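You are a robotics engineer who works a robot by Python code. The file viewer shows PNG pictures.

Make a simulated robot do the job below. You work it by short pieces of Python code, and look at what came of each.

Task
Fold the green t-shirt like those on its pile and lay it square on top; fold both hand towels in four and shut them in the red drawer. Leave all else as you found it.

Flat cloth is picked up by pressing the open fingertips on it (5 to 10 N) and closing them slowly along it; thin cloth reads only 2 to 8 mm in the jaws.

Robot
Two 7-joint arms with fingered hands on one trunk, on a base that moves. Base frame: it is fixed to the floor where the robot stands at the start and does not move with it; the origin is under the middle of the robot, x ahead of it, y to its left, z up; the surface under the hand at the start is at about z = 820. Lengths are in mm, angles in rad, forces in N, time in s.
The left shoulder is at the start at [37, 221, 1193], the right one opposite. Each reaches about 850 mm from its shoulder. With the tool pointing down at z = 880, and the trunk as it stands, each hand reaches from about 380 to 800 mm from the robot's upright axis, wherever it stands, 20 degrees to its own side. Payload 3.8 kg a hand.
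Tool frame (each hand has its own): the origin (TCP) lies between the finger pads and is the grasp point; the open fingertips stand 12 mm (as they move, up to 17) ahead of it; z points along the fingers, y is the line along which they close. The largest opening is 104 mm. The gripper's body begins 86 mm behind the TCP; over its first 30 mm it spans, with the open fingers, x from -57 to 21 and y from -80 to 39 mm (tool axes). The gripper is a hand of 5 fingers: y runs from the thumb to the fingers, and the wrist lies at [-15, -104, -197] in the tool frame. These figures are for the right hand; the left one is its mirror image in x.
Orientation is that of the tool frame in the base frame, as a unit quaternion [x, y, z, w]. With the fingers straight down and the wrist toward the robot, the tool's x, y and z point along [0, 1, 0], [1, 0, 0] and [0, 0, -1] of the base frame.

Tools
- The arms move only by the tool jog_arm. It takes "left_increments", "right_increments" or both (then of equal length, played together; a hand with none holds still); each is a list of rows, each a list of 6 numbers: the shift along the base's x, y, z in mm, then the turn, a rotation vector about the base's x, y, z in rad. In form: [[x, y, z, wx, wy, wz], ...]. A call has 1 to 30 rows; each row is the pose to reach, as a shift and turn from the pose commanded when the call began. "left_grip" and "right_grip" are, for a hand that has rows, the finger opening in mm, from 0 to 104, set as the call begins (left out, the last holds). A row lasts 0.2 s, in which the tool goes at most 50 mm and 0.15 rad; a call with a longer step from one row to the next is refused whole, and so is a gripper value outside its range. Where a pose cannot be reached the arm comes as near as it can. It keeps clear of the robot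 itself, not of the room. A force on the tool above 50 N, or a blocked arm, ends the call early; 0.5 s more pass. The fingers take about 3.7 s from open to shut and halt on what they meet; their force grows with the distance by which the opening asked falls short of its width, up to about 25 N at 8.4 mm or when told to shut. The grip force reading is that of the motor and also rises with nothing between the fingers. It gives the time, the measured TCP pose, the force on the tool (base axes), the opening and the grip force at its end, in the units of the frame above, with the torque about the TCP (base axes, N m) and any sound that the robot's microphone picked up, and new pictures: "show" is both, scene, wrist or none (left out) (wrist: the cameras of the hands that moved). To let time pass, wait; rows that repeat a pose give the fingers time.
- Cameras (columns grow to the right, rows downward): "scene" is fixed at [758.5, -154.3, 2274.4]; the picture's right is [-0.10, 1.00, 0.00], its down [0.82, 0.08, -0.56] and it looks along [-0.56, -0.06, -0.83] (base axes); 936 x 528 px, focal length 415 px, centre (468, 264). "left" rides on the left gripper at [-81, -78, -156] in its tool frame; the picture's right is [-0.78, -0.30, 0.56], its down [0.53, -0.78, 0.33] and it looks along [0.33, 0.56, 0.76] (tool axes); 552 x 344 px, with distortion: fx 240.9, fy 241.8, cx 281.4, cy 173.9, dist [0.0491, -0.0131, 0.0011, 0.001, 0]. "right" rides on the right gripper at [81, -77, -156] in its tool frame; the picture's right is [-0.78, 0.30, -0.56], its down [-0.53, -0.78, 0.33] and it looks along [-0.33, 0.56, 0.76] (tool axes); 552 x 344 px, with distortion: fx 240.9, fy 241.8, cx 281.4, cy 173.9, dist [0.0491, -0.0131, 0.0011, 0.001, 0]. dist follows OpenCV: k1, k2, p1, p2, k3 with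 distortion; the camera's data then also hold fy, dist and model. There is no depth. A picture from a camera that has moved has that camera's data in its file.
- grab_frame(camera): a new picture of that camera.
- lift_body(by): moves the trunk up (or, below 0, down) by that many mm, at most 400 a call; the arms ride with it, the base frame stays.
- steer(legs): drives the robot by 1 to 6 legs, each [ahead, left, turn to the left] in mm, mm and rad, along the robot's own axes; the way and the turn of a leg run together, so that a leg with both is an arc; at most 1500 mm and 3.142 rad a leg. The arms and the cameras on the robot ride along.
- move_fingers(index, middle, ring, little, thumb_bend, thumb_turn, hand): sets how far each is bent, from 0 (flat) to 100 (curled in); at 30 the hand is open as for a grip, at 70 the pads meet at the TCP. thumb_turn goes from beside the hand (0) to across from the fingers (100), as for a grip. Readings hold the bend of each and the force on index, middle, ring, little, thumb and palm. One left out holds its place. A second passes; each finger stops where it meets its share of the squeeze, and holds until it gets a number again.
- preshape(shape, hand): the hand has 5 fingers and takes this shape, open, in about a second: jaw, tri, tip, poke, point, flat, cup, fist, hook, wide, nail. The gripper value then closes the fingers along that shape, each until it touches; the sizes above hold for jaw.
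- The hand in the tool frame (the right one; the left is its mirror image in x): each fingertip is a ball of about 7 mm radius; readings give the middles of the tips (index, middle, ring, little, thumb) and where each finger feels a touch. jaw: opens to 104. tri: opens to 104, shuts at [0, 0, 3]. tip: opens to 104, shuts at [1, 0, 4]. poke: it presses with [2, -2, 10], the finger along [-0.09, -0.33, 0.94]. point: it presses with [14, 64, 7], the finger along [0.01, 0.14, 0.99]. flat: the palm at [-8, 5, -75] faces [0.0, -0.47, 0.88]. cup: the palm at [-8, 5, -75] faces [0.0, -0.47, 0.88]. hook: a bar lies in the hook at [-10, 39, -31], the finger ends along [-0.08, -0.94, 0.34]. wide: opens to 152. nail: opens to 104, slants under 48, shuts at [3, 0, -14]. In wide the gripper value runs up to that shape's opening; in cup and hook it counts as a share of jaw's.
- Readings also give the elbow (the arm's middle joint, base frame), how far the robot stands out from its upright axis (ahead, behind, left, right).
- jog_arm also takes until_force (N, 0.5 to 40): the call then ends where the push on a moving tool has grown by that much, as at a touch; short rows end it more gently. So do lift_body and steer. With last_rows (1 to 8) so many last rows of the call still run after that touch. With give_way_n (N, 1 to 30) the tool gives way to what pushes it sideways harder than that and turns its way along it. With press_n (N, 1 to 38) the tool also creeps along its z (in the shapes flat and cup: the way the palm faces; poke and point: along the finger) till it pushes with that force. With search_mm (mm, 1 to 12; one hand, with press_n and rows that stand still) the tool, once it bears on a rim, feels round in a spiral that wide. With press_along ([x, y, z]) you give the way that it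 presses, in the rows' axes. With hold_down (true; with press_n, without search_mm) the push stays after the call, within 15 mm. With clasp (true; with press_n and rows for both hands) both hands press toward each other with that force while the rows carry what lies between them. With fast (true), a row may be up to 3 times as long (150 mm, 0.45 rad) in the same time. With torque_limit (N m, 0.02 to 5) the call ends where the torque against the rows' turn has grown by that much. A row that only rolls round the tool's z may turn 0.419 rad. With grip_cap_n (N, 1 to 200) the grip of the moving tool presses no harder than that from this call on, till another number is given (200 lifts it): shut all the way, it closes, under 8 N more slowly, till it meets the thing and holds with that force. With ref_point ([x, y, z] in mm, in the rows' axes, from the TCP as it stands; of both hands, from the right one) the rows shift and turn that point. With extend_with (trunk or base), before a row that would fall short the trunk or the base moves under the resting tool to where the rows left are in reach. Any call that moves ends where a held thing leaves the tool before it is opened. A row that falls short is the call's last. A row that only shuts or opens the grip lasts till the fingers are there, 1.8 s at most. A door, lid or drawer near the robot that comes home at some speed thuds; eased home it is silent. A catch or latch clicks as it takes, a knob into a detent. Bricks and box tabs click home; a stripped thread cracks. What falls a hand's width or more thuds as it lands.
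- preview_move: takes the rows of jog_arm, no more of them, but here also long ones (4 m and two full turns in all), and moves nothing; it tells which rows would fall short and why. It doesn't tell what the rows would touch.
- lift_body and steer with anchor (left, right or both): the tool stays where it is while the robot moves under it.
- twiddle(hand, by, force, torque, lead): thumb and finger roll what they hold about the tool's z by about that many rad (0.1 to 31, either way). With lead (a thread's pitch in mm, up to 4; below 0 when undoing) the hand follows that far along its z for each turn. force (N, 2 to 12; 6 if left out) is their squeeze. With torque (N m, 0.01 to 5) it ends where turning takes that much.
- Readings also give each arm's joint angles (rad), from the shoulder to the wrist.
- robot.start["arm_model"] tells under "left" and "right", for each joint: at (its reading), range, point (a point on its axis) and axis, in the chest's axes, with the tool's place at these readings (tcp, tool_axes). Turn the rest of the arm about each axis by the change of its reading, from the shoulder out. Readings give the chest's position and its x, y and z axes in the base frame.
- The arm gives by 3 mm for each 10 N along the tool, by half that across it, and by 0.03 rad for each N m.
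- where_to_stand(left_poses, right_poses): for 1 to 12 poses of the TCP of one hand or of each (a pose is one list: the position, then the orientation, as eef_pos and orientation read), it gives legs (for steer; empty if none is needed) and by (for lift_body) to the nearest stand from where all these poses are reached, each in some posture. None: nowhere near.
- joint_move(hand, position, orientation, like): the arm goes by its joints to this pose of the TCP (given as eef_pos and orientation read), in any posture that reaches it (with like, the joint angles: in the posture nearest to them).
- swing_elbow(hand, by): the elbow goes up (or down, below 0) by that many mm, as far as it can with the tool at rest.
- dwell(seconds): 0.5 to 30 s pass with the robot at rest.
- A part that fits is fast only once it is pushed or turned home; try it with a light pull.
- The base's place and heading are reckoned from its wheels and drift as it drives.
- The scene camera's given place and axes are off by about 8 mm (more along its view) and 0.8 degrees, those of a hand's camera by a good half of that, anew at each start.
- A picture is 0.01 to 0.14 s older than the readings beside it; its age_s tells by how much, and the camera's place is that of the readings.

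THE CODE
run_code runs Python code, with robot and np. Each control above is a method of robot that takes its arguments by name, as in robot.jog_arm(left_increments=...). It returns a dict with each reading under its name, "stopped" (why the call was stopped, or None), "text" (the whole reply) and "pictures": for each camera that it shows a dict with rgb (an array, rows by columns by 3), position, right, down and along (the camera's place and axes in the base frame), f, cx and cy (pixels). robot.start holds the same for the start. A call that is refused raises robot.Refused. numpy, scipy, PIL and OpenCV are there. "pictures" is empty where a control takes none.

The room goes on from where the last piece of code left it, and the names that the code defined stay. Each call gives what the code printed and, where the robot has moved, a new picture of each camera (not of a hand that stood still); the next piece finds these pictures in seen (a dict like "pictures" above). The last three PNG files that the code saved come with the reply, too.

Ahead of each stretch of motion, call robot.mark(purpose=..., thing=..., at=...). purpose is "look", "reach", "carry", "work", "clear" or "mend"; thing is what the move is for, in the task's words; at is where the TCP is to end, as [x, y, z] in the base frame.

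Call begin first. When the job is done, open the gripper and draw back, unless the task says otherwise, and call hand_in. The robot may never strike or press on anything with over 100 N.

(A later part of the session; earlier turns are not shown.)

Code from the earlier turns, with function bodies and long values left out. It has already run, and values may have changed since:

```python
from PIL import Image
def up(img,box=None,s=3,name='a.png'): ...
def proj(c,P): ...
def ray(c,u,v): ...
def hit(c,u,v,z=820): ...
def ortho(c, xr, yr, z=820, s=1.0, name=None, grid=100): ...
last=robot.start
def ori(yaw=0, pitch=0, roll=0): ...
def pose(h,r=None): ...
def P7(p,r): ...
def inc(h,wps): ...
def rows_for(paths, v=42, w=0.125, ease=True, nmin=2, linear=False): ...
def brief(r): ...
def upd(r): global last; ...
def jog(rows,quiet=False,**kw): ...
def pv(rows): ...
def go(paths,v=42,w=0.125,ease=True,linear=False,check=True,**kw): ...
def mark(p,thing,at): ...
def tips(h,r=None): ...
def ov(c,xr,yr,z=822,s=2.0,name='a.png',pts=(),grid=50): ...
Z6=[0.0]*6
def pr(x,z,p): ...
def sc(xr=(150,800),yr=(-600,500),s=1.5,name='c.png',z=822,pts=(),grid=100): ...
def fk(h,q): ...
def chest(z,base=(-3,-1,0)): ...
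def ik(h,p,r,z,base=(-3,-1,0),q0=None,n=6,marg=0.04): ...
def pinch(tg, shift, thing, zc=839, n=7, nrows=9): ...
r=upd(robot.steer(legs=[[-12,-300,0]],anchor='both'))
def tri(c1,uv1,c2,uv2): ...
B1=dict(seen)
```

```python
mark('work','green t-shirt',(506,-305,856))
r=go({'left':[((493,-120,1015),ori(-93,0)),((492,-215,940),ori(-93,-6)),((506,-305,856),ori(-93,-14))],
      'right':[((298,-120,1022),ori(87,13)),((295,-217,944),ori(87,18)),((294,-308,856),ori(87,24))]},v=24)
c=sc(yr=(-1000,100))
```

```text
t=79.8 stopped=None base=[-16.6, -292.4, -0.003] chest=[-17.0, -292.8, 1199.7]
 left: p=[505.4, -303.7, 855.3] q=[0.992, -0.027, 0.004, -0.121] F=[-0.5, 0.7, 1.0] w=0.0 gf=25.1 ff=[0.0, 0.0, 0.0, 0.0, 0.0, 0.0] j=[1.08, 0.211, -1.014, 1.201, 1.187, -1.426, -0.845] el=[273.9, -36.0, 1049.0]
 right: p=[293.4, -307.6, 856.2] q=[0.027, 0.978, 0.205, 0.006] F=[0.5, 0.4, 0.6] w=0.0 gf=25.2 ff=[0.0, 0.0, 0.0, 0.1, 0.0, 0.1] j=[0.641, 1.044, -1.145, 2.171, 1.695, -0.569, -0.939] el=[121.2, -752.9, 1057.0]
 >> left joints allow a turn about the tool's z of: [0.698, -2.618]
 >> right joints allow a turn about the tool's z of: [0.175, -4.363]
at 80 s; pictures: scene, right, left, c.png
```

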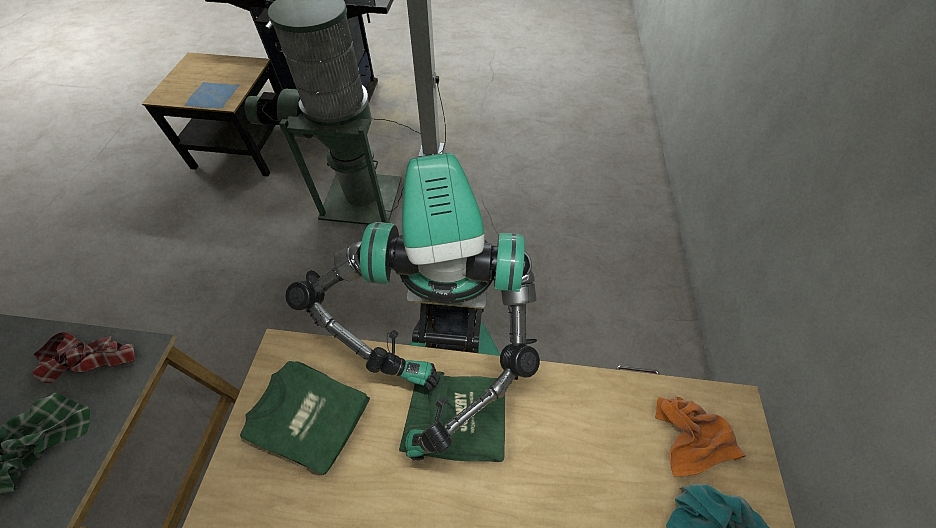

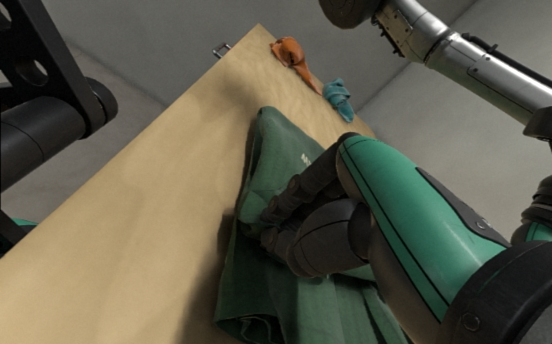

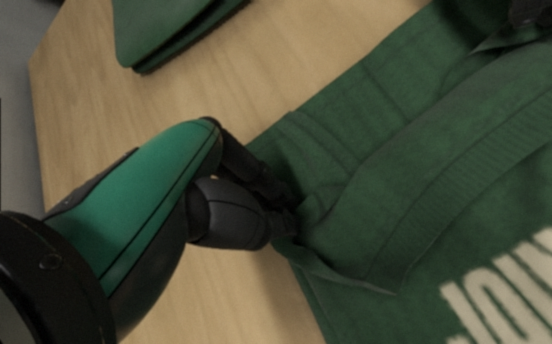

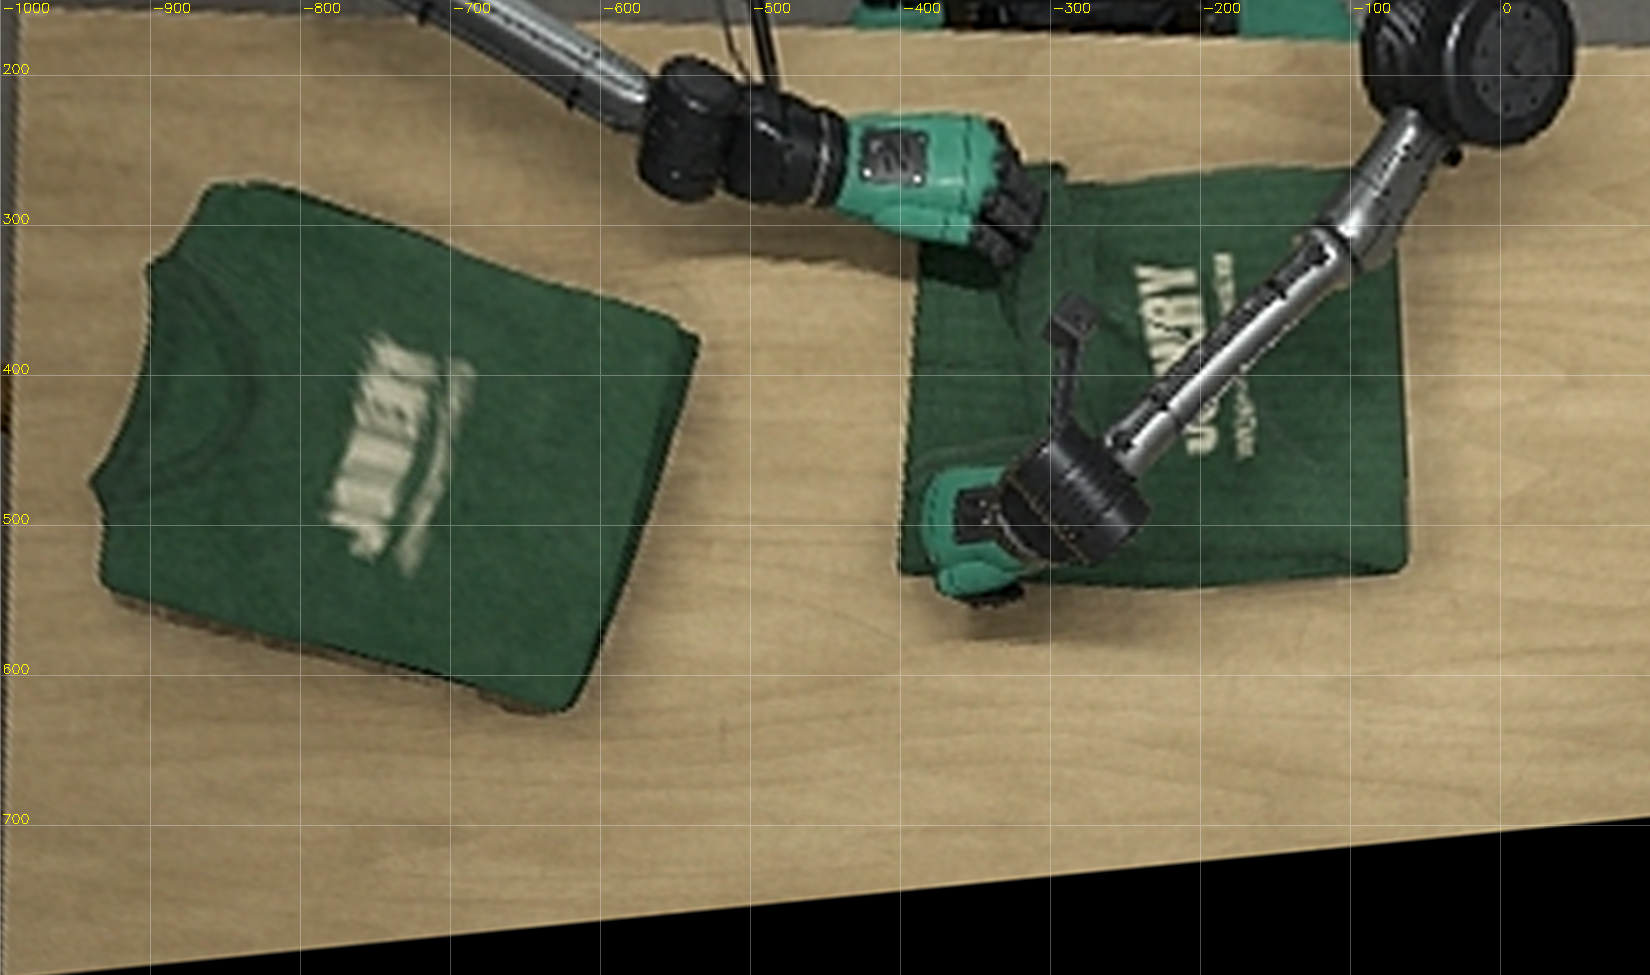

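```python
paths={'left':[((506,-308,851),ori(-93,-10)),((505,-322,849),ori(-93,-4)),((503,-378,849),ori(-93,0)),((503,-380,895),ori(-92,0)),((503,-240,915),ori(-90,0)),((503,-95,885),ori(-88,0))],
       'right':[((294,-311,851),ori(87,17)),((294,-325,849),ori(87,8)),((292,-380,849),ori(87,4)),((293,-382,895),ori(88,2)),((296,-245,915),ori(90,0)),((298,-102,885),ori(92,0))]}
r1=rows_for({h:w[:4] for h,w in paths.items()},v=14,w=0.06); p=pv(r1)
if 'would fall short' not in p['text']:
    mark('clear','green t-shirt',(503,-380,895))
    r=jog(r1,left_grip=46,right_grip=46); c=sc(yr=(-1000,100))
```

```text
14 rows: every row is in reach
t=83.1 stopped=None base=[-16.6, -292.4, -0.003] chest=[-17.0, -292.7, 1199.5]
 left: p=[502.9, -380.7, 896.1] q=[1.0, -0.017, -0.001, 0.0] F=[-0.1, 0.0, 0.2] w=44.8 gf=0.1 ff=[0.0, 0.0, 0.0, 0.0, 0.1, 0.0] j=[1.079, 0.12, -0.939, 1.18, 1.281, -1.323, -0.826] el=[277.1, -60.9, 1049.0]
 right: p=[292.9, -381.8, 894.5] q=[0.017, 1.0, 0.019, 0.0] F=[-0.1, 0.4, -0.1] w=43.7 gf=0.0 ff=[0.1, 0.0, 0.0, 0.0, 0.1, 0.0] j=[0.86, 1.166, -1.114, 2.325, 1.497, -0.949, -0.56] el=[128.0, -771.9, 1104.8]
 >> left joints allow a turn about the tool's z of: [0.698, -2.618]
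 >> right joints allow a turn about the tool's z of: [0.524, -3.142]
at 83 s; pictures: scene, right, left, c.png
```

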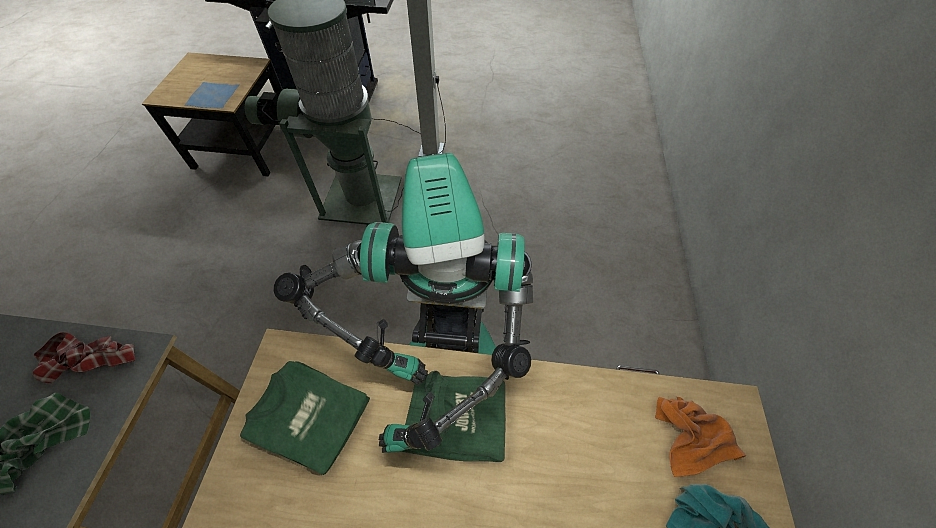

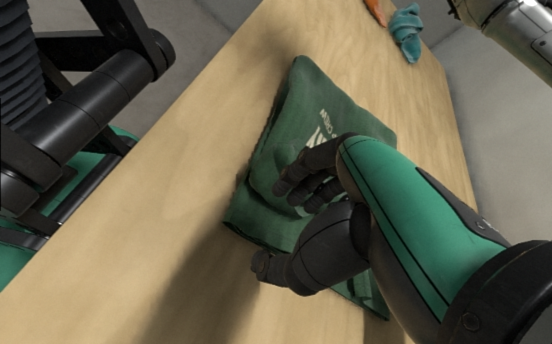

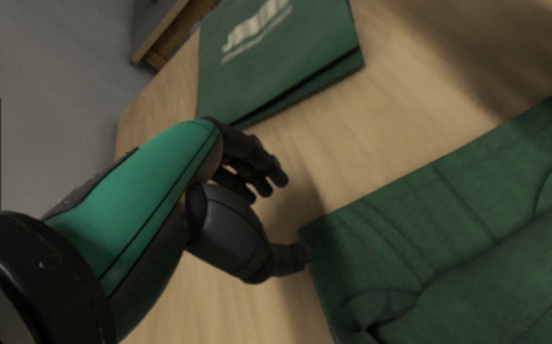

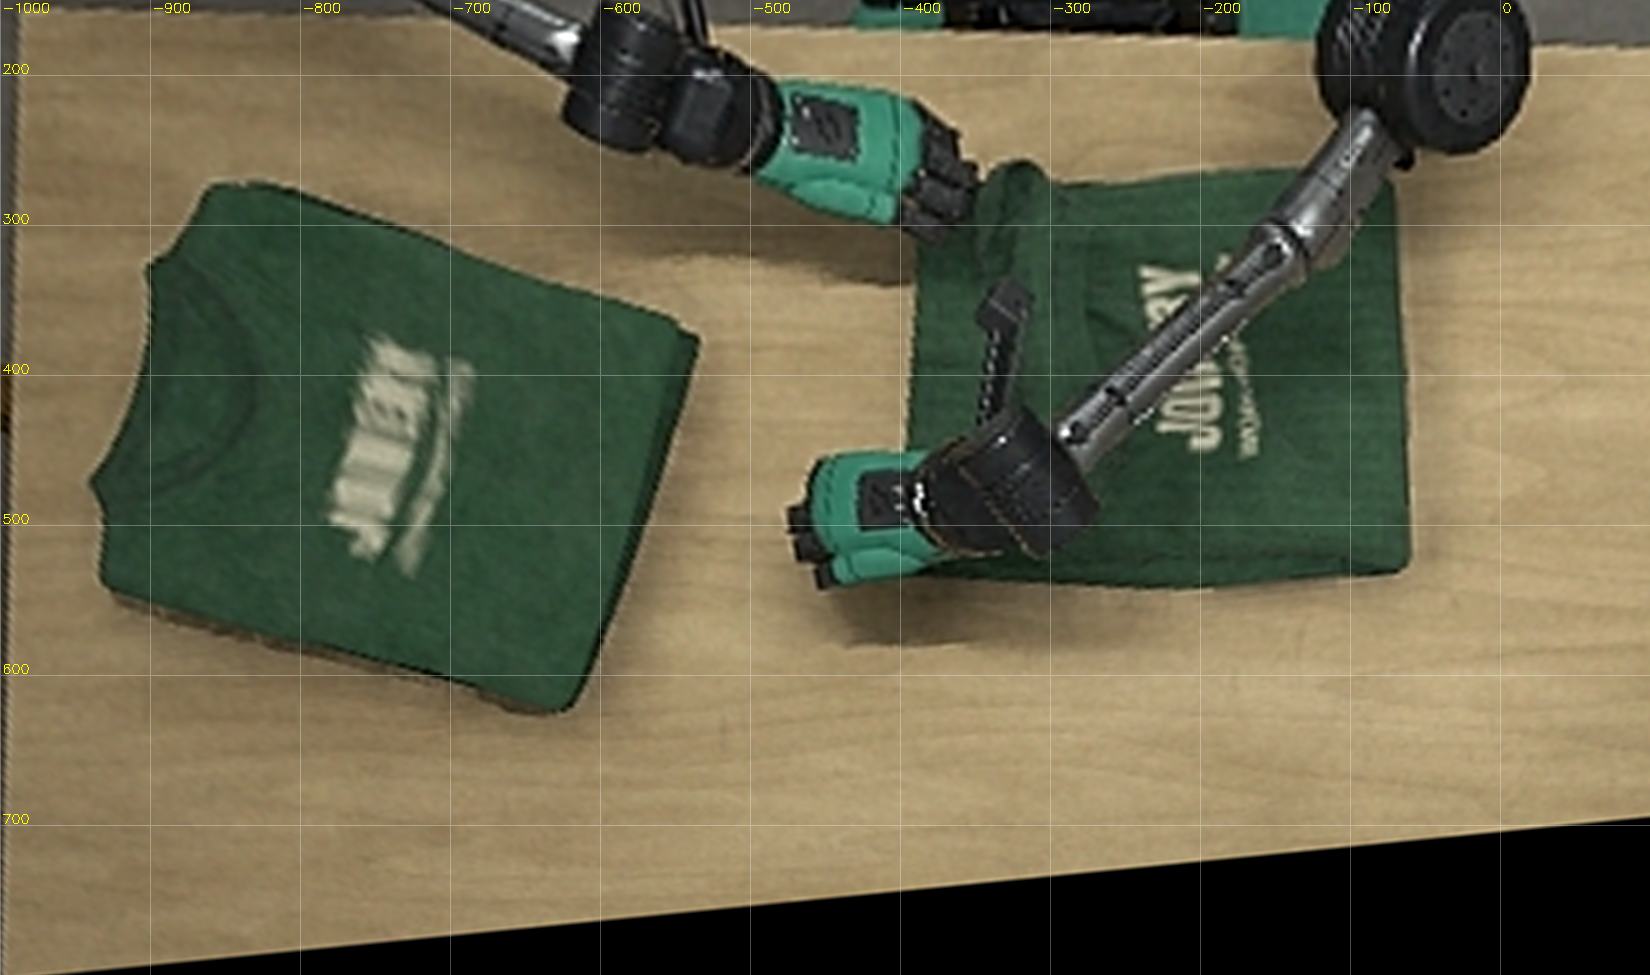

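```python
mark('reach','green t-shirt',(503,-95,885))
r=go({h:w[4:] for h,w in paths.items()},left_grip=52,right_grip=52,show='both')
P=r['pictures']
a=ov(P['left'],(330,630),(-280,20),s=3,pts=tips('left'),name=None,z=838)
b=ov(P['right'],(180,480),(-280,20),s=3,pts=tips('right'),name=None,z=838)
Image.fromarray(np.hstack([a,b])).save('a.png')
c=sc(xr=(180,700),yr=(-1000,50),s=1.8,z=838)
```

```text
t=85.5 stopped=None base=[-16.6, -292.4, -0.003] chest=[-16.7, -292.9, 1198.5]
 left: p=[503.3, -94.4, 884.1] q=[1.0, 0.018, -0.002, -0.001] F=[0.0, -0.2, 0.4] w=51.4 gf=0.1 ff=[0.0, 0.0, 0.0, 0.0, 0.1, 0.0] j=[0.866, 0.719, -0.672, 1.408, 1.541, -1.47, -1.143] el=[201.9, 106.0, 1044.8]
 right: p=[297.9, -101.6, 885.6] q=[-0.017, 1.0, -0.001, -0.001] F=[-0.2, 0.3, 0.0] w=50.7 gf=0.1 ff=[0.0, 0.1, 0.1, 0.0, 0.0, 0.0] j=[1.07, 0.141, -1.368, 1.761, 1.075, -1.126, -0.113] el=[268.9, -527.1, 1036.2]
 >> left joints allow a turn about the tool's z of: [1.92, -2.618]
 >> right joints allow a turn about the tool's z of: [1.745, -1.571]
at 86 s; pictures: scene, right, left, a.png, c.png
```

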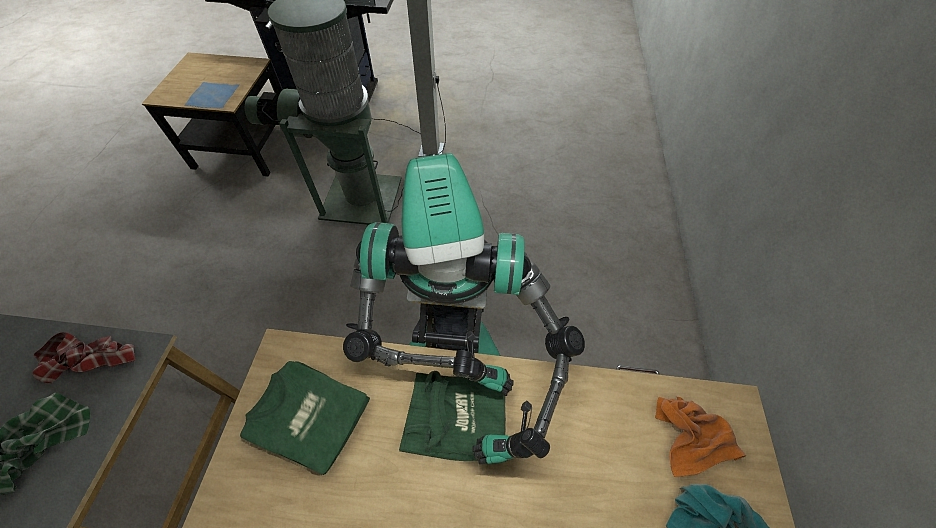

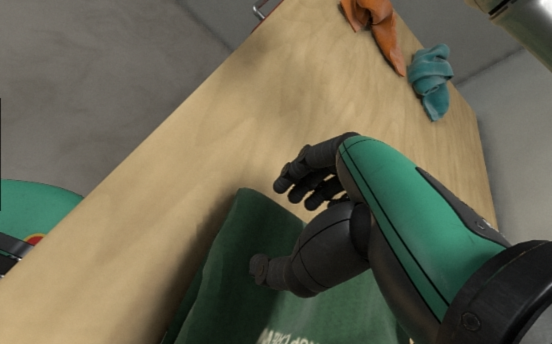

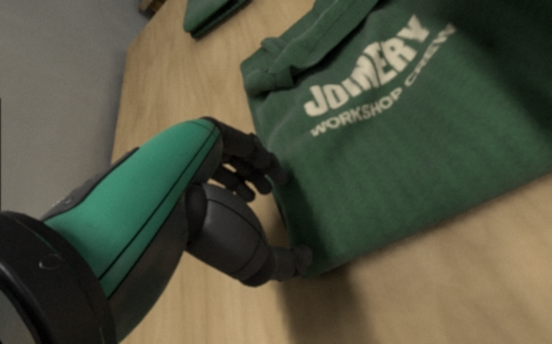

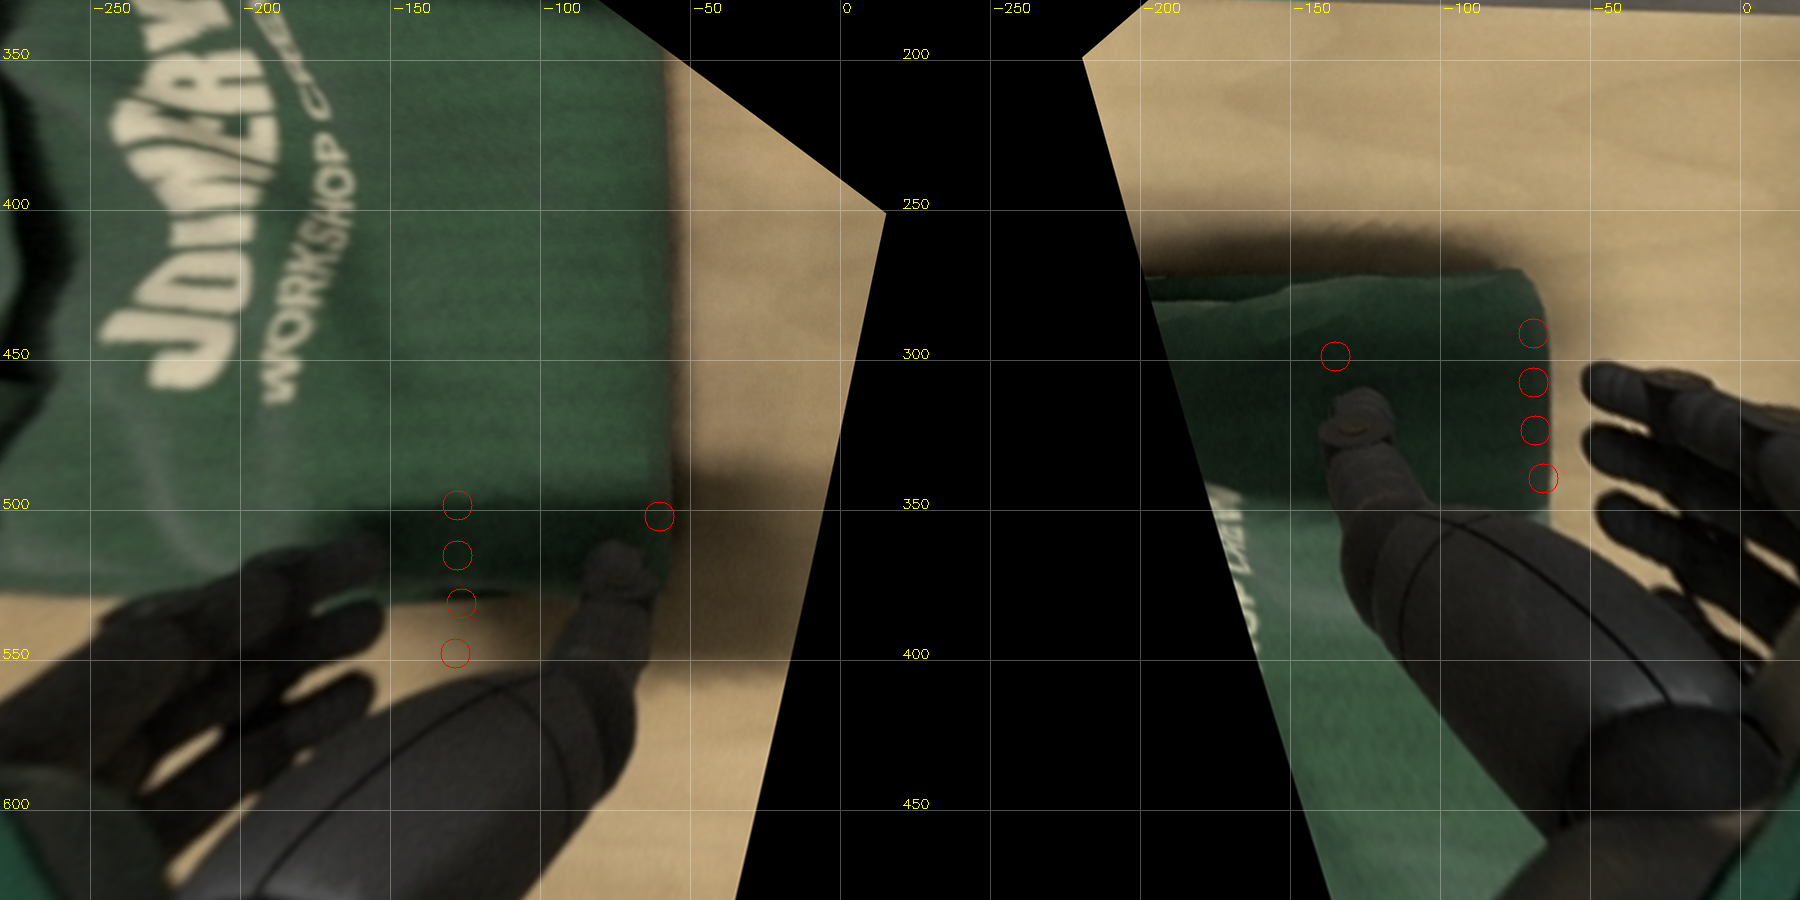

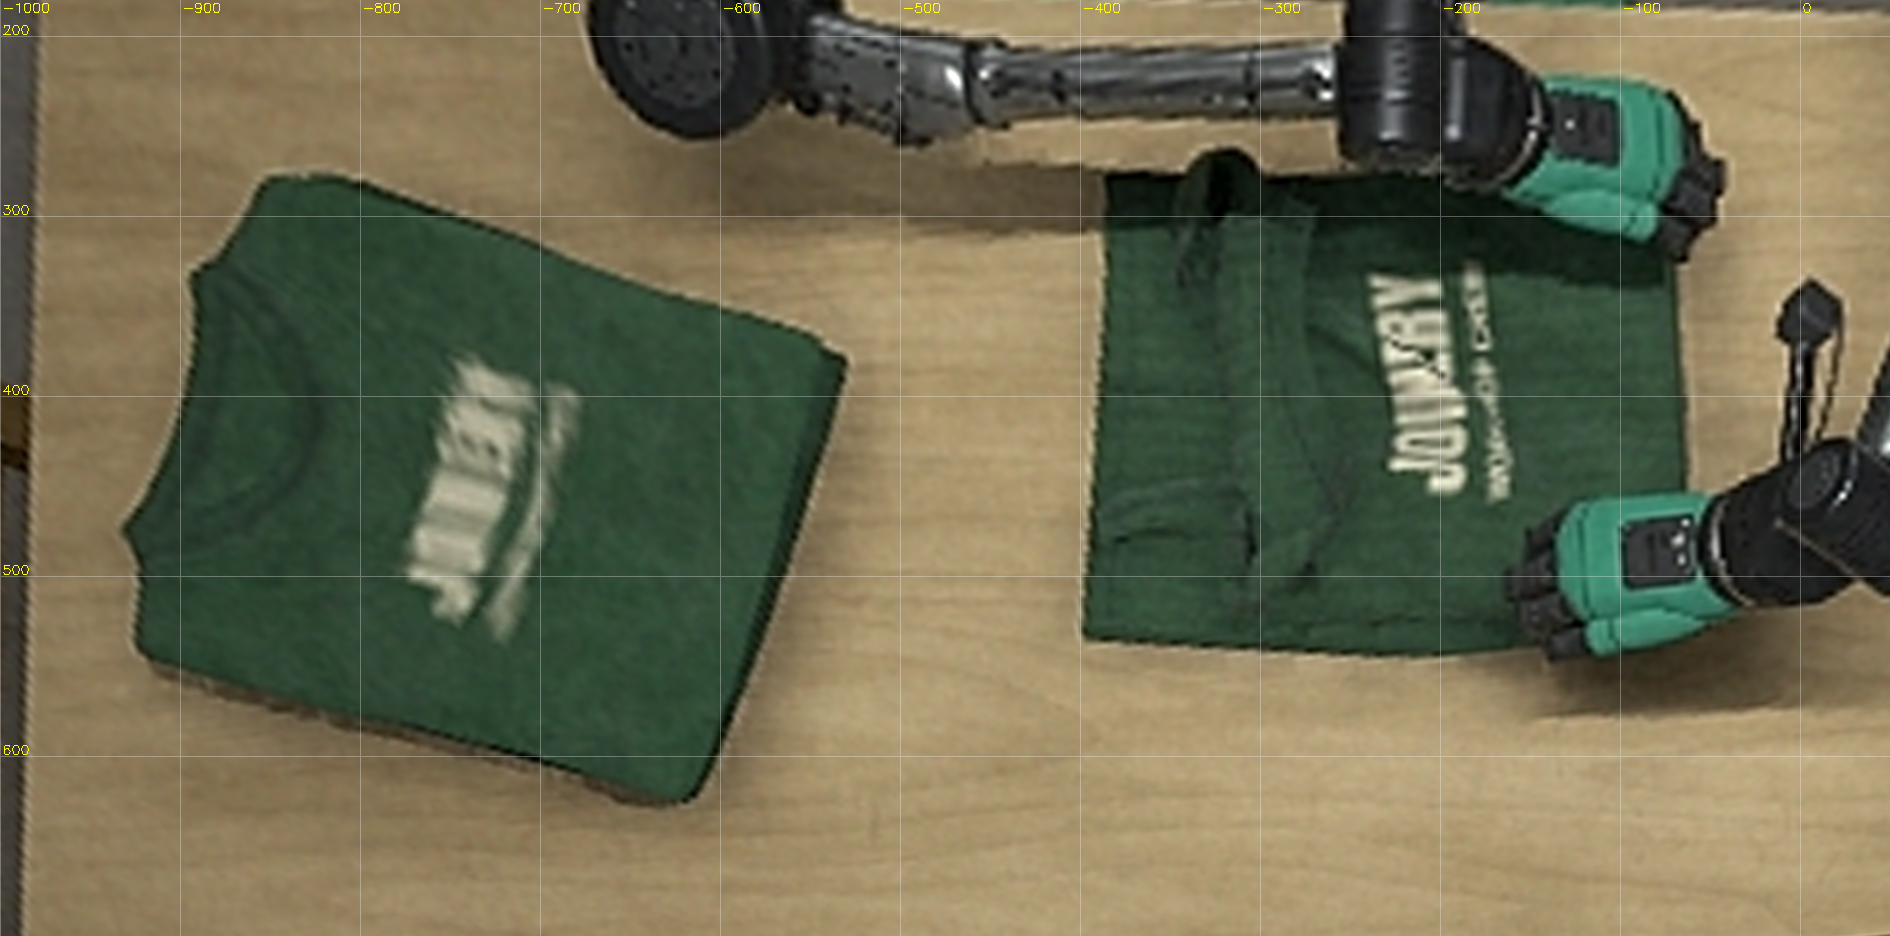

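```python
print(last['stands out'])
a=ov(B1['left'],(230,700),(-1000,-480),s=1.8,z=858,name=None)
b=ov(c,(230,700),(-1000,-480),s=1.8,z=858,name=None)
Image.fromarray(np.hstack([a,b])).save('a.png')
for z in (1197,1260):
  for b in [(-28,-640,0),(-35,-640,-0.1)]:
    print(z,b)
    for name,L,Rr in [
     ('start',((495,-960,1200),ori(-88,50)),((301,-904,1200),ori(74,10))),
     ('mid',((540,-800,1030),ori(-98,35)),((346,-745,1030),ori(74,-5))),
     ('end',((583,-663,890),ori(-104,22)),((389,-606,890),ori(74,-15))),
     ('brush',((603,-595,885),ori(-100,5)),((409,-538,885),ori(74,0)))]:
        print('  ',name,ik('left',*L,z,b),ik('right',*Rr,z,b))
```

```text
[580.0, 320.0, 480.0, 340.0]
1197 (-28, -640, 0)
   start (np.float64(0.0), array([ 1.48, -0.22, -0.98,  0.85,  2.08, -0.72, -1.  ]), array([ 290., -506., 1159.])) (np.float64(0.0), array([ 0.64,  1.21,  0.24,  2.07,  2.16, -1.71, -0.43]), array([   86., -1137.,  1127.]))
   mid (np.float64(0.0), array([ 1.26, -0.1 , -0.65,  0.69,  1.75, -1.3 , -1.29]), array([ 286., -466., 1100.])) (np.float64(0.0), array([ 0.86,  0.8 , -0.55,  2.23,  1.45, -1.62, -0.18]), array([  179., -1060.,  1057.]))
   end (np.float64(19.9), array([ 1.38, -0.03, -1.23,  0.19,  2.21, -1.41, -1.78]), array([ 294., -456., 1121.])) (np.float64(0.0), array([ 1.06,  0.4 , -1.16,  1.78,  1.08, -1.43, -0.09]), array([ 249., -949., 1045.]))
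   brush (np.float64(12.6), array([ 1.42, -0.01, -1.01,  0.19,  1.71, -1.42, -1.68]), array([ 298., -446., 1138.])) (np.float64(0.0), array([ 1.04,  0.35, -1.19,  1.7 ,  1.07, -1.12, -0.12]), array([ 249., -934., 1037.]))
1197 (-35, -640, -0.1)
   start (np.float64(0.0), array([ 1.42, -0.08, -0.92,  0.98,  1.95, -0.7 , -0.89]), array([ 305., -500., 1142.])) (np.float64(0.0), array([ 0.97,  1.06, -0.1 ,  1.99,  2.08, -1.75, -0.44]), array([   87., -1129.,  1123.]))
   mid (np.float64(0.0), array([ 1.19,  0.06, -0.66,  0.86,  1.78, -1.27, -1.21]), array([ 296., -451., 1081.])) (np.float64(0.0), array([ 0.99,  0.69, -0.7 ,  2.11,  1.44, -1.61, -0.23]), array([  164., -1055.,  1064.]))
   end (np.float64(9.9), array([ 1.37,  0.07, -1.1 ,  0.19,  2.1 , -1.46, -1.78]), array([ 308., -460., 1120.])) (np.float64(0.0), array([ 1.17,  0.29, -1.27,  1.65,  1.16, -1.36, -0.14]), array([ 234., -945., 1065.]))
   brush (np.float64(2.6), array([ 1.41,  0.1 , -0.96,  0.19,  1.69, -1.46, -1.68]), array([ 313., -449., 1137.])) (np.float64(0.0), array([ 1.1 ,  0.22, -1.24,  1.57,  1.13, -1.1 , -0.2 ]), array([ 228., -924., 1045.]))
1260 (-28, -640, 0)
   start (np.float64(0.0), array([ 1.32, -0.26, -0.94,  0.76,  2.08, -0.75, -1.18]), array([ 269., -516., 1193.])) (np.float64(0.0), array([ 0.3 ,  1.12,  0.38,  2.14,  2.04, -1.67, -0.54]), array([   55., -1129.,  1151.]))
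   mid (np.float64(1.6), array([ 1.36, -0.21, -1.11,  0.19,  2.3 , -1.28, -1.65]), array([ 273., -506., 1199.])) (np.float64(0.0), array([ 0.69,  0.83, -0.61,  2.19,  1.33, -1.49, -0.29]), array([  144., -1065.,  1104.]))
   end (np.float64(40.2), array([ 1.23, -0.04, -1.03,  0.19,  1.99, -1.31, -1.86]), array([ 274., -456., 1160.])) (np.float64(0.0), array([ 0.88,  0.35, -1.13,  1.65,  0.97, -1.35, -0.21]), array([ 217., -937., 1076.]))
   brush (np.float64(30.8), array([ 1.28, -0.01, -1.01,  0.19,  1.7 , -1.29, -1.75]), array([ 280., -446., 1175.])) (np.float64(0.0), array([ 0.87,  0.3 , -1.17,  1.55,  1.01, -1.03, -0.25]), array([ 218., -920., 1071.]))
1260 (-35, -640, -0.1)
   start (np.float64(0.0), array([ 1.3 , -0.09, -0.96,  0.91,  2.07, -0.69, -1.09]), array([ 287., -501., 1182.])) (np.float64(0.0), array([ 0.64,  1.07, -0.  ,  2.05,  1.99, -1.66, -0.56]), array([   48., -1127.,  1157.]))
   mid (np.float64(0.0), array([ 1.15, -0.02, -0.66,  0.6 ,  1.8 , -1.27, -1.44]), array([ 282., -473., 1148.])) (np.float64(0.0), array([ 0.8 ,  0.69, -0.73,  2.07,  1.32, -1.51, -0.34]), array([  131., -1051.,  1100.]))
   end (np.float64(30.5), array([ 1.23,  0.06, -1.05,  0.19,  2.05, -1.34, -1.86]), array([ 288., -458., 1159.])) (np.float64(0.0), array([ 0.99,  0.24, -1.25,  1.52,  1.05, -1.29, -0.25]), array([ 204., -930., 1094.]))
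   brush (np.float64(20.9), array([ 1.27,  0.09, -0.95,  0.19,  1.68, -1.32, -1.75]), array([ 294., -448., 1174.])) (np.float64(0.0), array([ 0.95,  0.17, -1.24,  1.42,  1.08, -1.01, -0.33]), array([ 201., -909., 1083.]))
at 86 s; pictures: a.png
```

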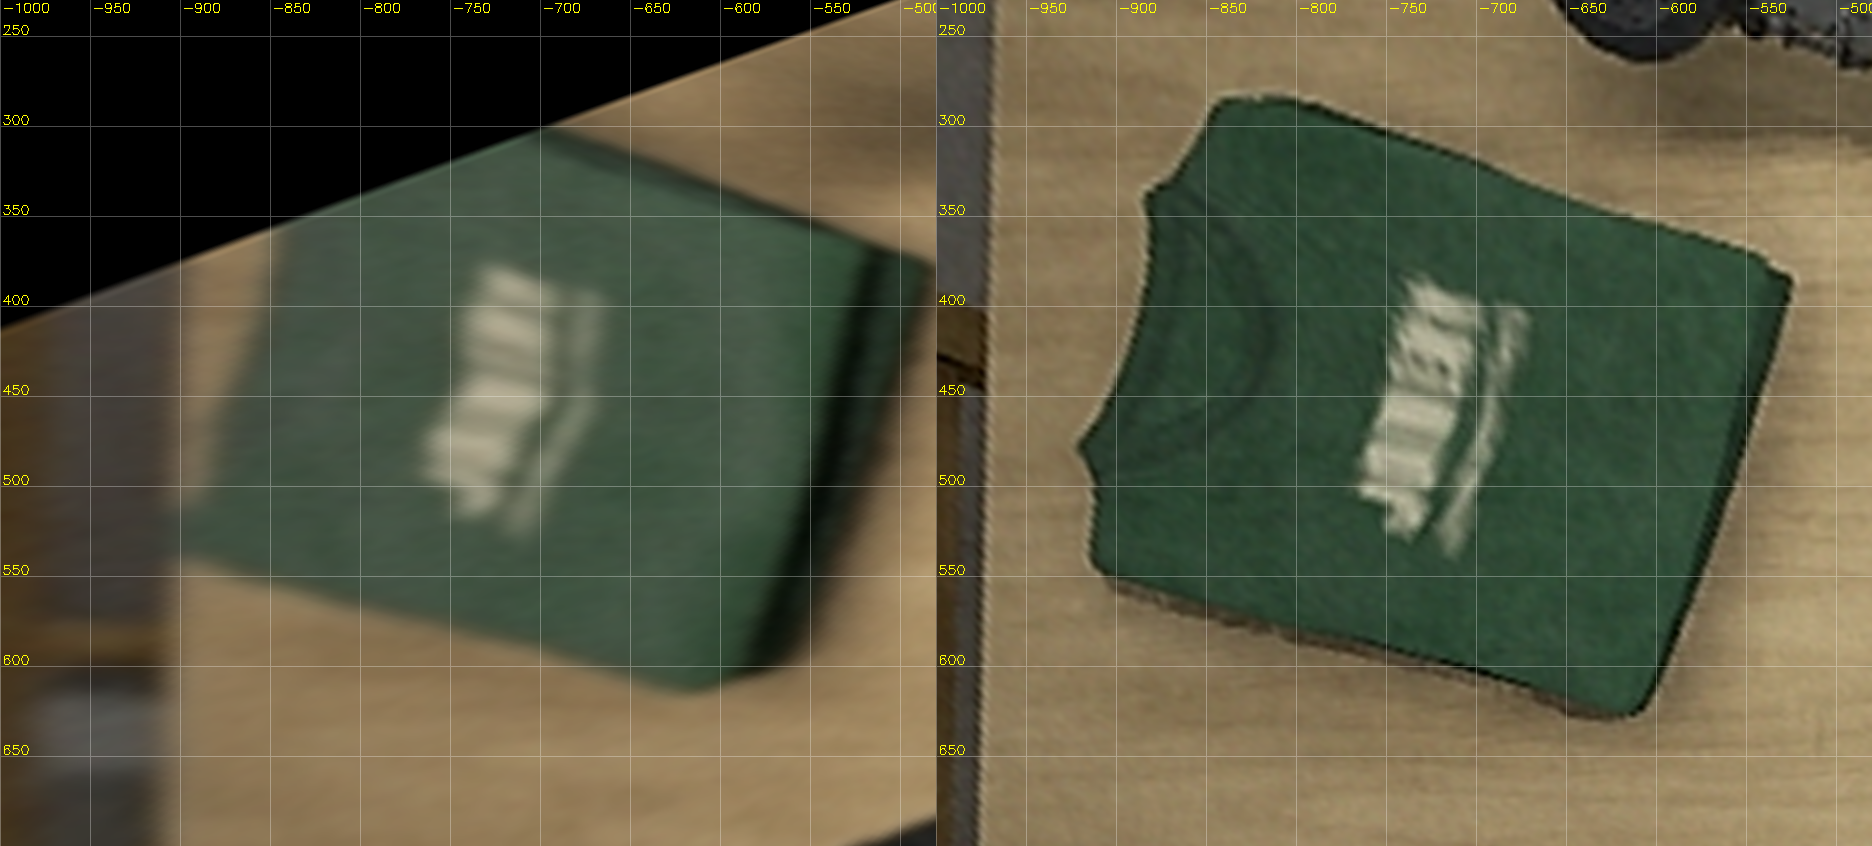

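```python
for b in [(-18,-640,-0.05)]:
    for name,L,Rr in [
     ('start',((492,-960,1200),ori(-88,50)),((301,-904,1200),ori(74,10))),
     ('mid',((537,-800,1030),ori(-96,32)),((346,-745,1030),ori(74,-5))),
     ('end',((578,-663,885),ori(-98,14)),((387,-606,885),ori(74,-15))),
     ('brush',((596,-595,885),ori(-92,3)),((409,-538,885),ori(74,0)))]:
        print('  ',name,ik('left',*L,1197,b),ik('right',*Rr,1197,b))
r=pinch({'left':((497,-100),ori(-88)),'right':((298,-106),ori(92))},{'left':(0,-10),'right':(0,-10)},'green t-shirt',zc=845,n=9,nrows=10)
mark('carry','green t-shirt',(497,-170,925))
r=go({'left':[((497,-115,858),ori(-88)),((498,-170,925),ori(-88,8))],'right':[((298,-121,858),ori(92)),((297,-176,925),ori(92,0))]},v=22)
c=sc(xr=(180,700),yr=(-600,100),s=2,z=830)
```

```text
start (np.float64(0.0), array([ 1.4 , -0.13, -0.92,  1.03,  1.89, -0.7 , -0.84]), array([ 310., -496., 1135.])) (np.float64(0.0), array([ 0.75,  1.2 ,  0.11,  2.07,  2.17, -1.7 , -0.44]), array([   82., -1140.,  1131.]))
   mid (np.float64(0.0), array([ 1.17,  0.06, -0.73,  0.99,  1.73, -1.21, -1.1 ]), array([ 300., -436., 1074.])) (np.float64(0.0), array([ 0.89,  0.74, -0.59,  2.22,  1.43, -1.64, -0.18]), array([  180., -1057.,  1052.]))
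   end (np.float64(0.0), array([ 1.14,  0.09, -0.62,  0.66,  1.45, -1.43, -1.43]), array([ 298., -425., 1069.])) (np.float64(0.0), array([ 1.1 ,  0.36, -1.23,  1.77,  1.1 , -1.39, -0.08]), array([ 250., -953., 1050.]))
   brush (np.float64(0.0), array([ 1.15,  0.21, -0.67,  0.77,  1.34, -1.45, -1.29]), array([ 298., -393., 1071.])) (np.float64(0.0), array([ 1.06,  0.3 , -1.23,  1.69,  1.08, -1.11, -0.12]), array([ 249., -935., 1038.]))
left touch [496.8, -101.0, 839.8] [-0.4, 0.4, 6.5]
right touch [298.0, -105.7, 838.4] [0.7, -1.1, 5.4]
t=91.3 stopped=None base=[-16.6, -292.4, -0.003] chest=[-18.7, -293.4, 1198.6]
 left: p=[496.8, -110.0, 838.7] q=[1.0, 0.018, 0.004, 0.001] F=[-0.4, 0.9, 9.3] w=11.1 gf=25.4 ff=[0.0, 0.1, 0.0, 0.0, 0.0, 0.1] j=[0.794, 0.684, -0.695, 1.391, 1.496, -1.381, -1.183] el=[194.9, 98.0, 1028.1]
 right: p=[296.7, -114.3, 838.2] q=[-0.019, 1.0, 0.004, 0.002] F=[-0.6, 1.4, 10.0] w=0.7 gf=25.1 ff=[0.0, 0.1, 0.1, 0.0, 0.1, 0.1] j=[1.009, 0.197, -1.428, 1.738, 1.038, -1.021, -0.171] el=[256.1, -542.8, 1021.0]
 >> left joints allow a turn about the tool's z of: [1.92, -2.618]
 >> right joints allow a turn about the tool's z of: [1.92, -1.745]
t=93.3 stopped=None base=[-16.6, -292.4, -0.003] chest=[-16.8, -292.4, 1198.6]
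 left: p=[498.0, -170.3, 920.2] q=[0.997, 0.016, 0.001, 0.071] F=[-0.2, -0.4, -0.6] w=7.4 gf=25.3 ff=[0.0, 0.1, 0.2, 0.0, 0.0, 0.0] j=[0.857, 0.63, -0.635, 1.496, 1.573, -1.426, -1.026] el=[211.1, 85.9, 1034.0]
 right: p=[298.3, -177.9, 919.6] q=[-0.017, 1.0, -0.003, -0.003] F=[0.7, -0.1, -0.1] w=0.0 gf=25.8 ff=[0.1, 0.0, 0.0, 0.1, 0.1, 0.0] j=[1.093, 0.387, -1.29, 2.007, 1.187, -1.183, -0.126] el=[263.1, -599.0, 1049.9]
 >> left joints allow a turn about the tool's z of: [2.094, -2.443]
 >> right joints allow a turn about the tool's z of: [1.571, -2.967]
at 93 s; pictures: scene, right, left, c.png
```

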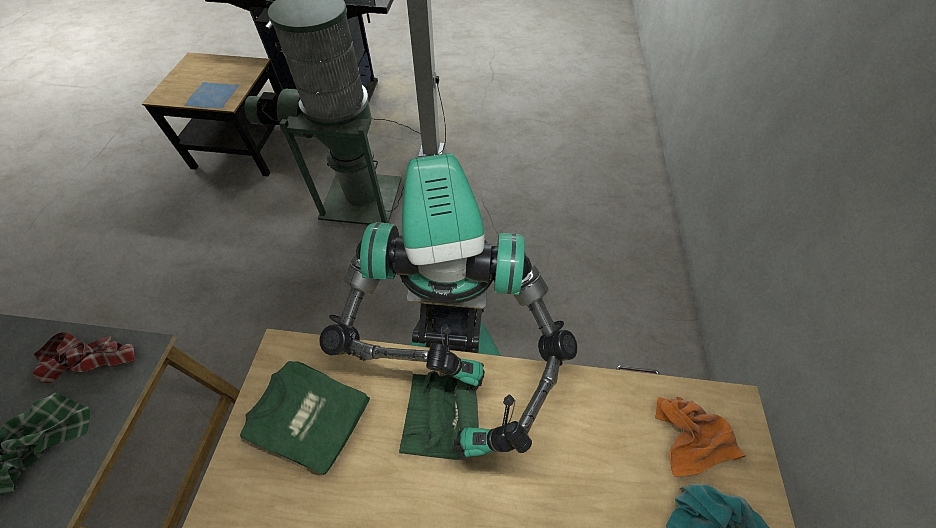

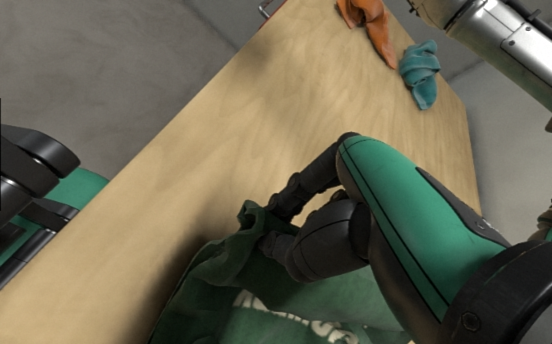

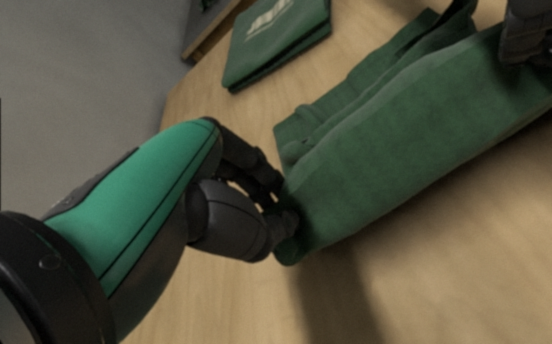

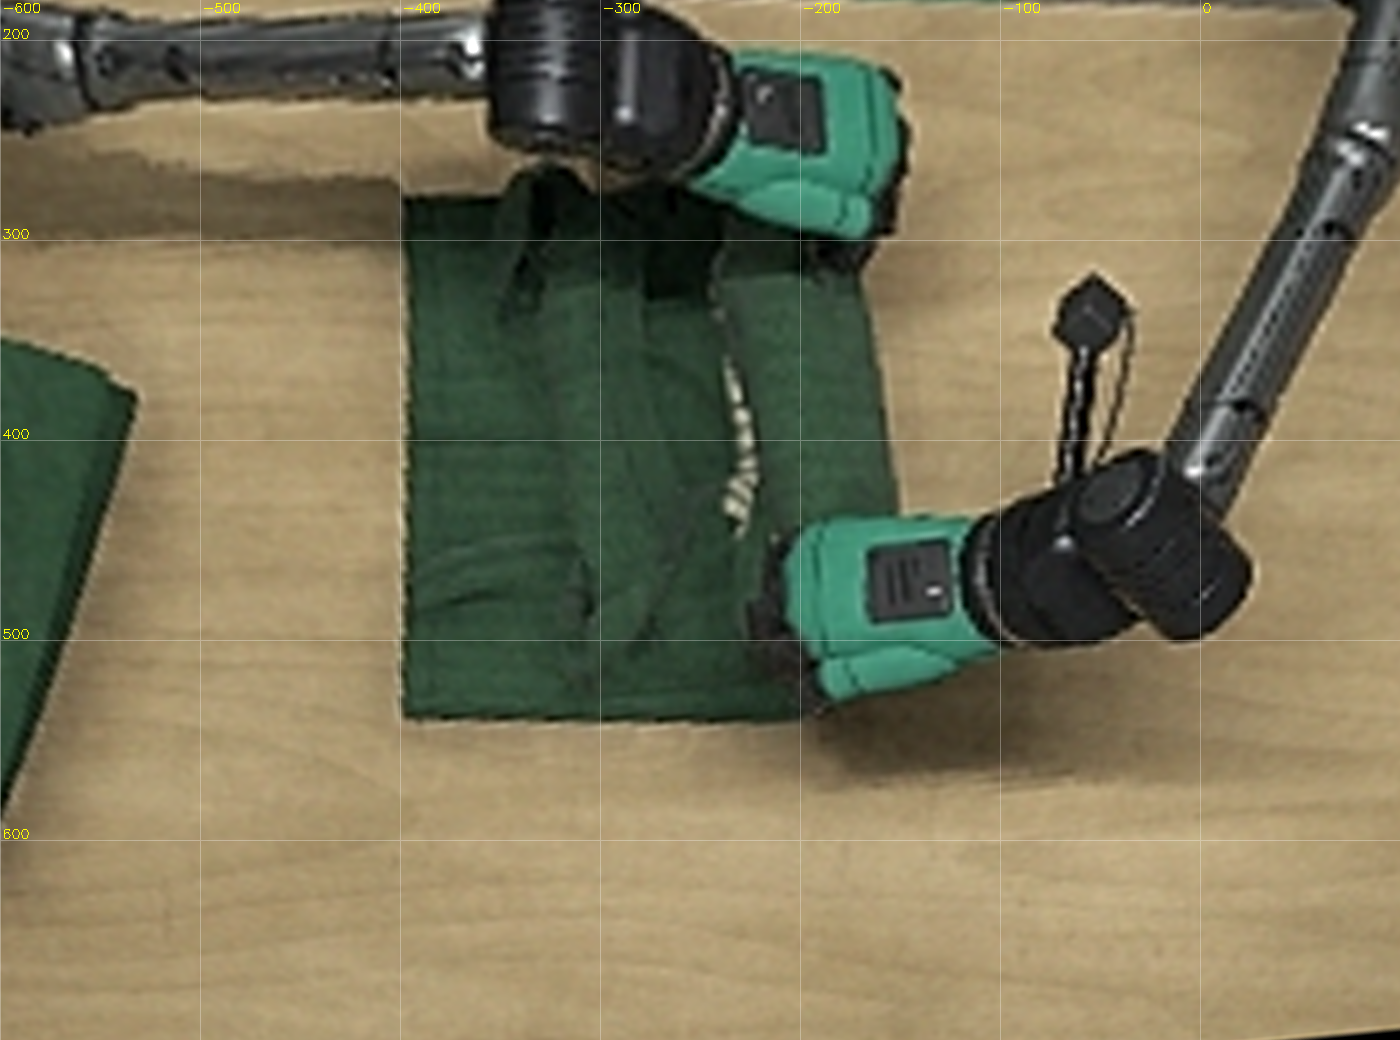

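```python
print(last['right_fingertips'],last['left_fingertips'],last['right_bend'],last['left_bend'])
def bright(img,g=0.6): return (255*(img/255.)**g).astype(np.uint8)
up(bright(seen['right']['rgb']),(130,170,400,344),5,'a.png')
up(bright(seen['left']['rgb']),(240,0,552,300),4,'b.png')
```

```text
[[7.1, 3.0, 4.6], [-6.6, 4.3, 4.6], [-27.9, 1.0, 1.5], [-43.2, 1.3, -11.9], [1.1, -16.3, 2.5]] [[-4.1, 14.0, 4.5], [11.9, 12.4, 5.5], [27.8, 6.4, 0.3], [43.2, 7.6, -11.7], [-1.6, -6.4, 1.3]] [70.0, 70.0, 71.0, 72.0, 64.0, 100.0] [65.0, 66.0, 70.0, 70.0, 68.0, 100.0]
at 93 s; pictures: a.png, b.png
```

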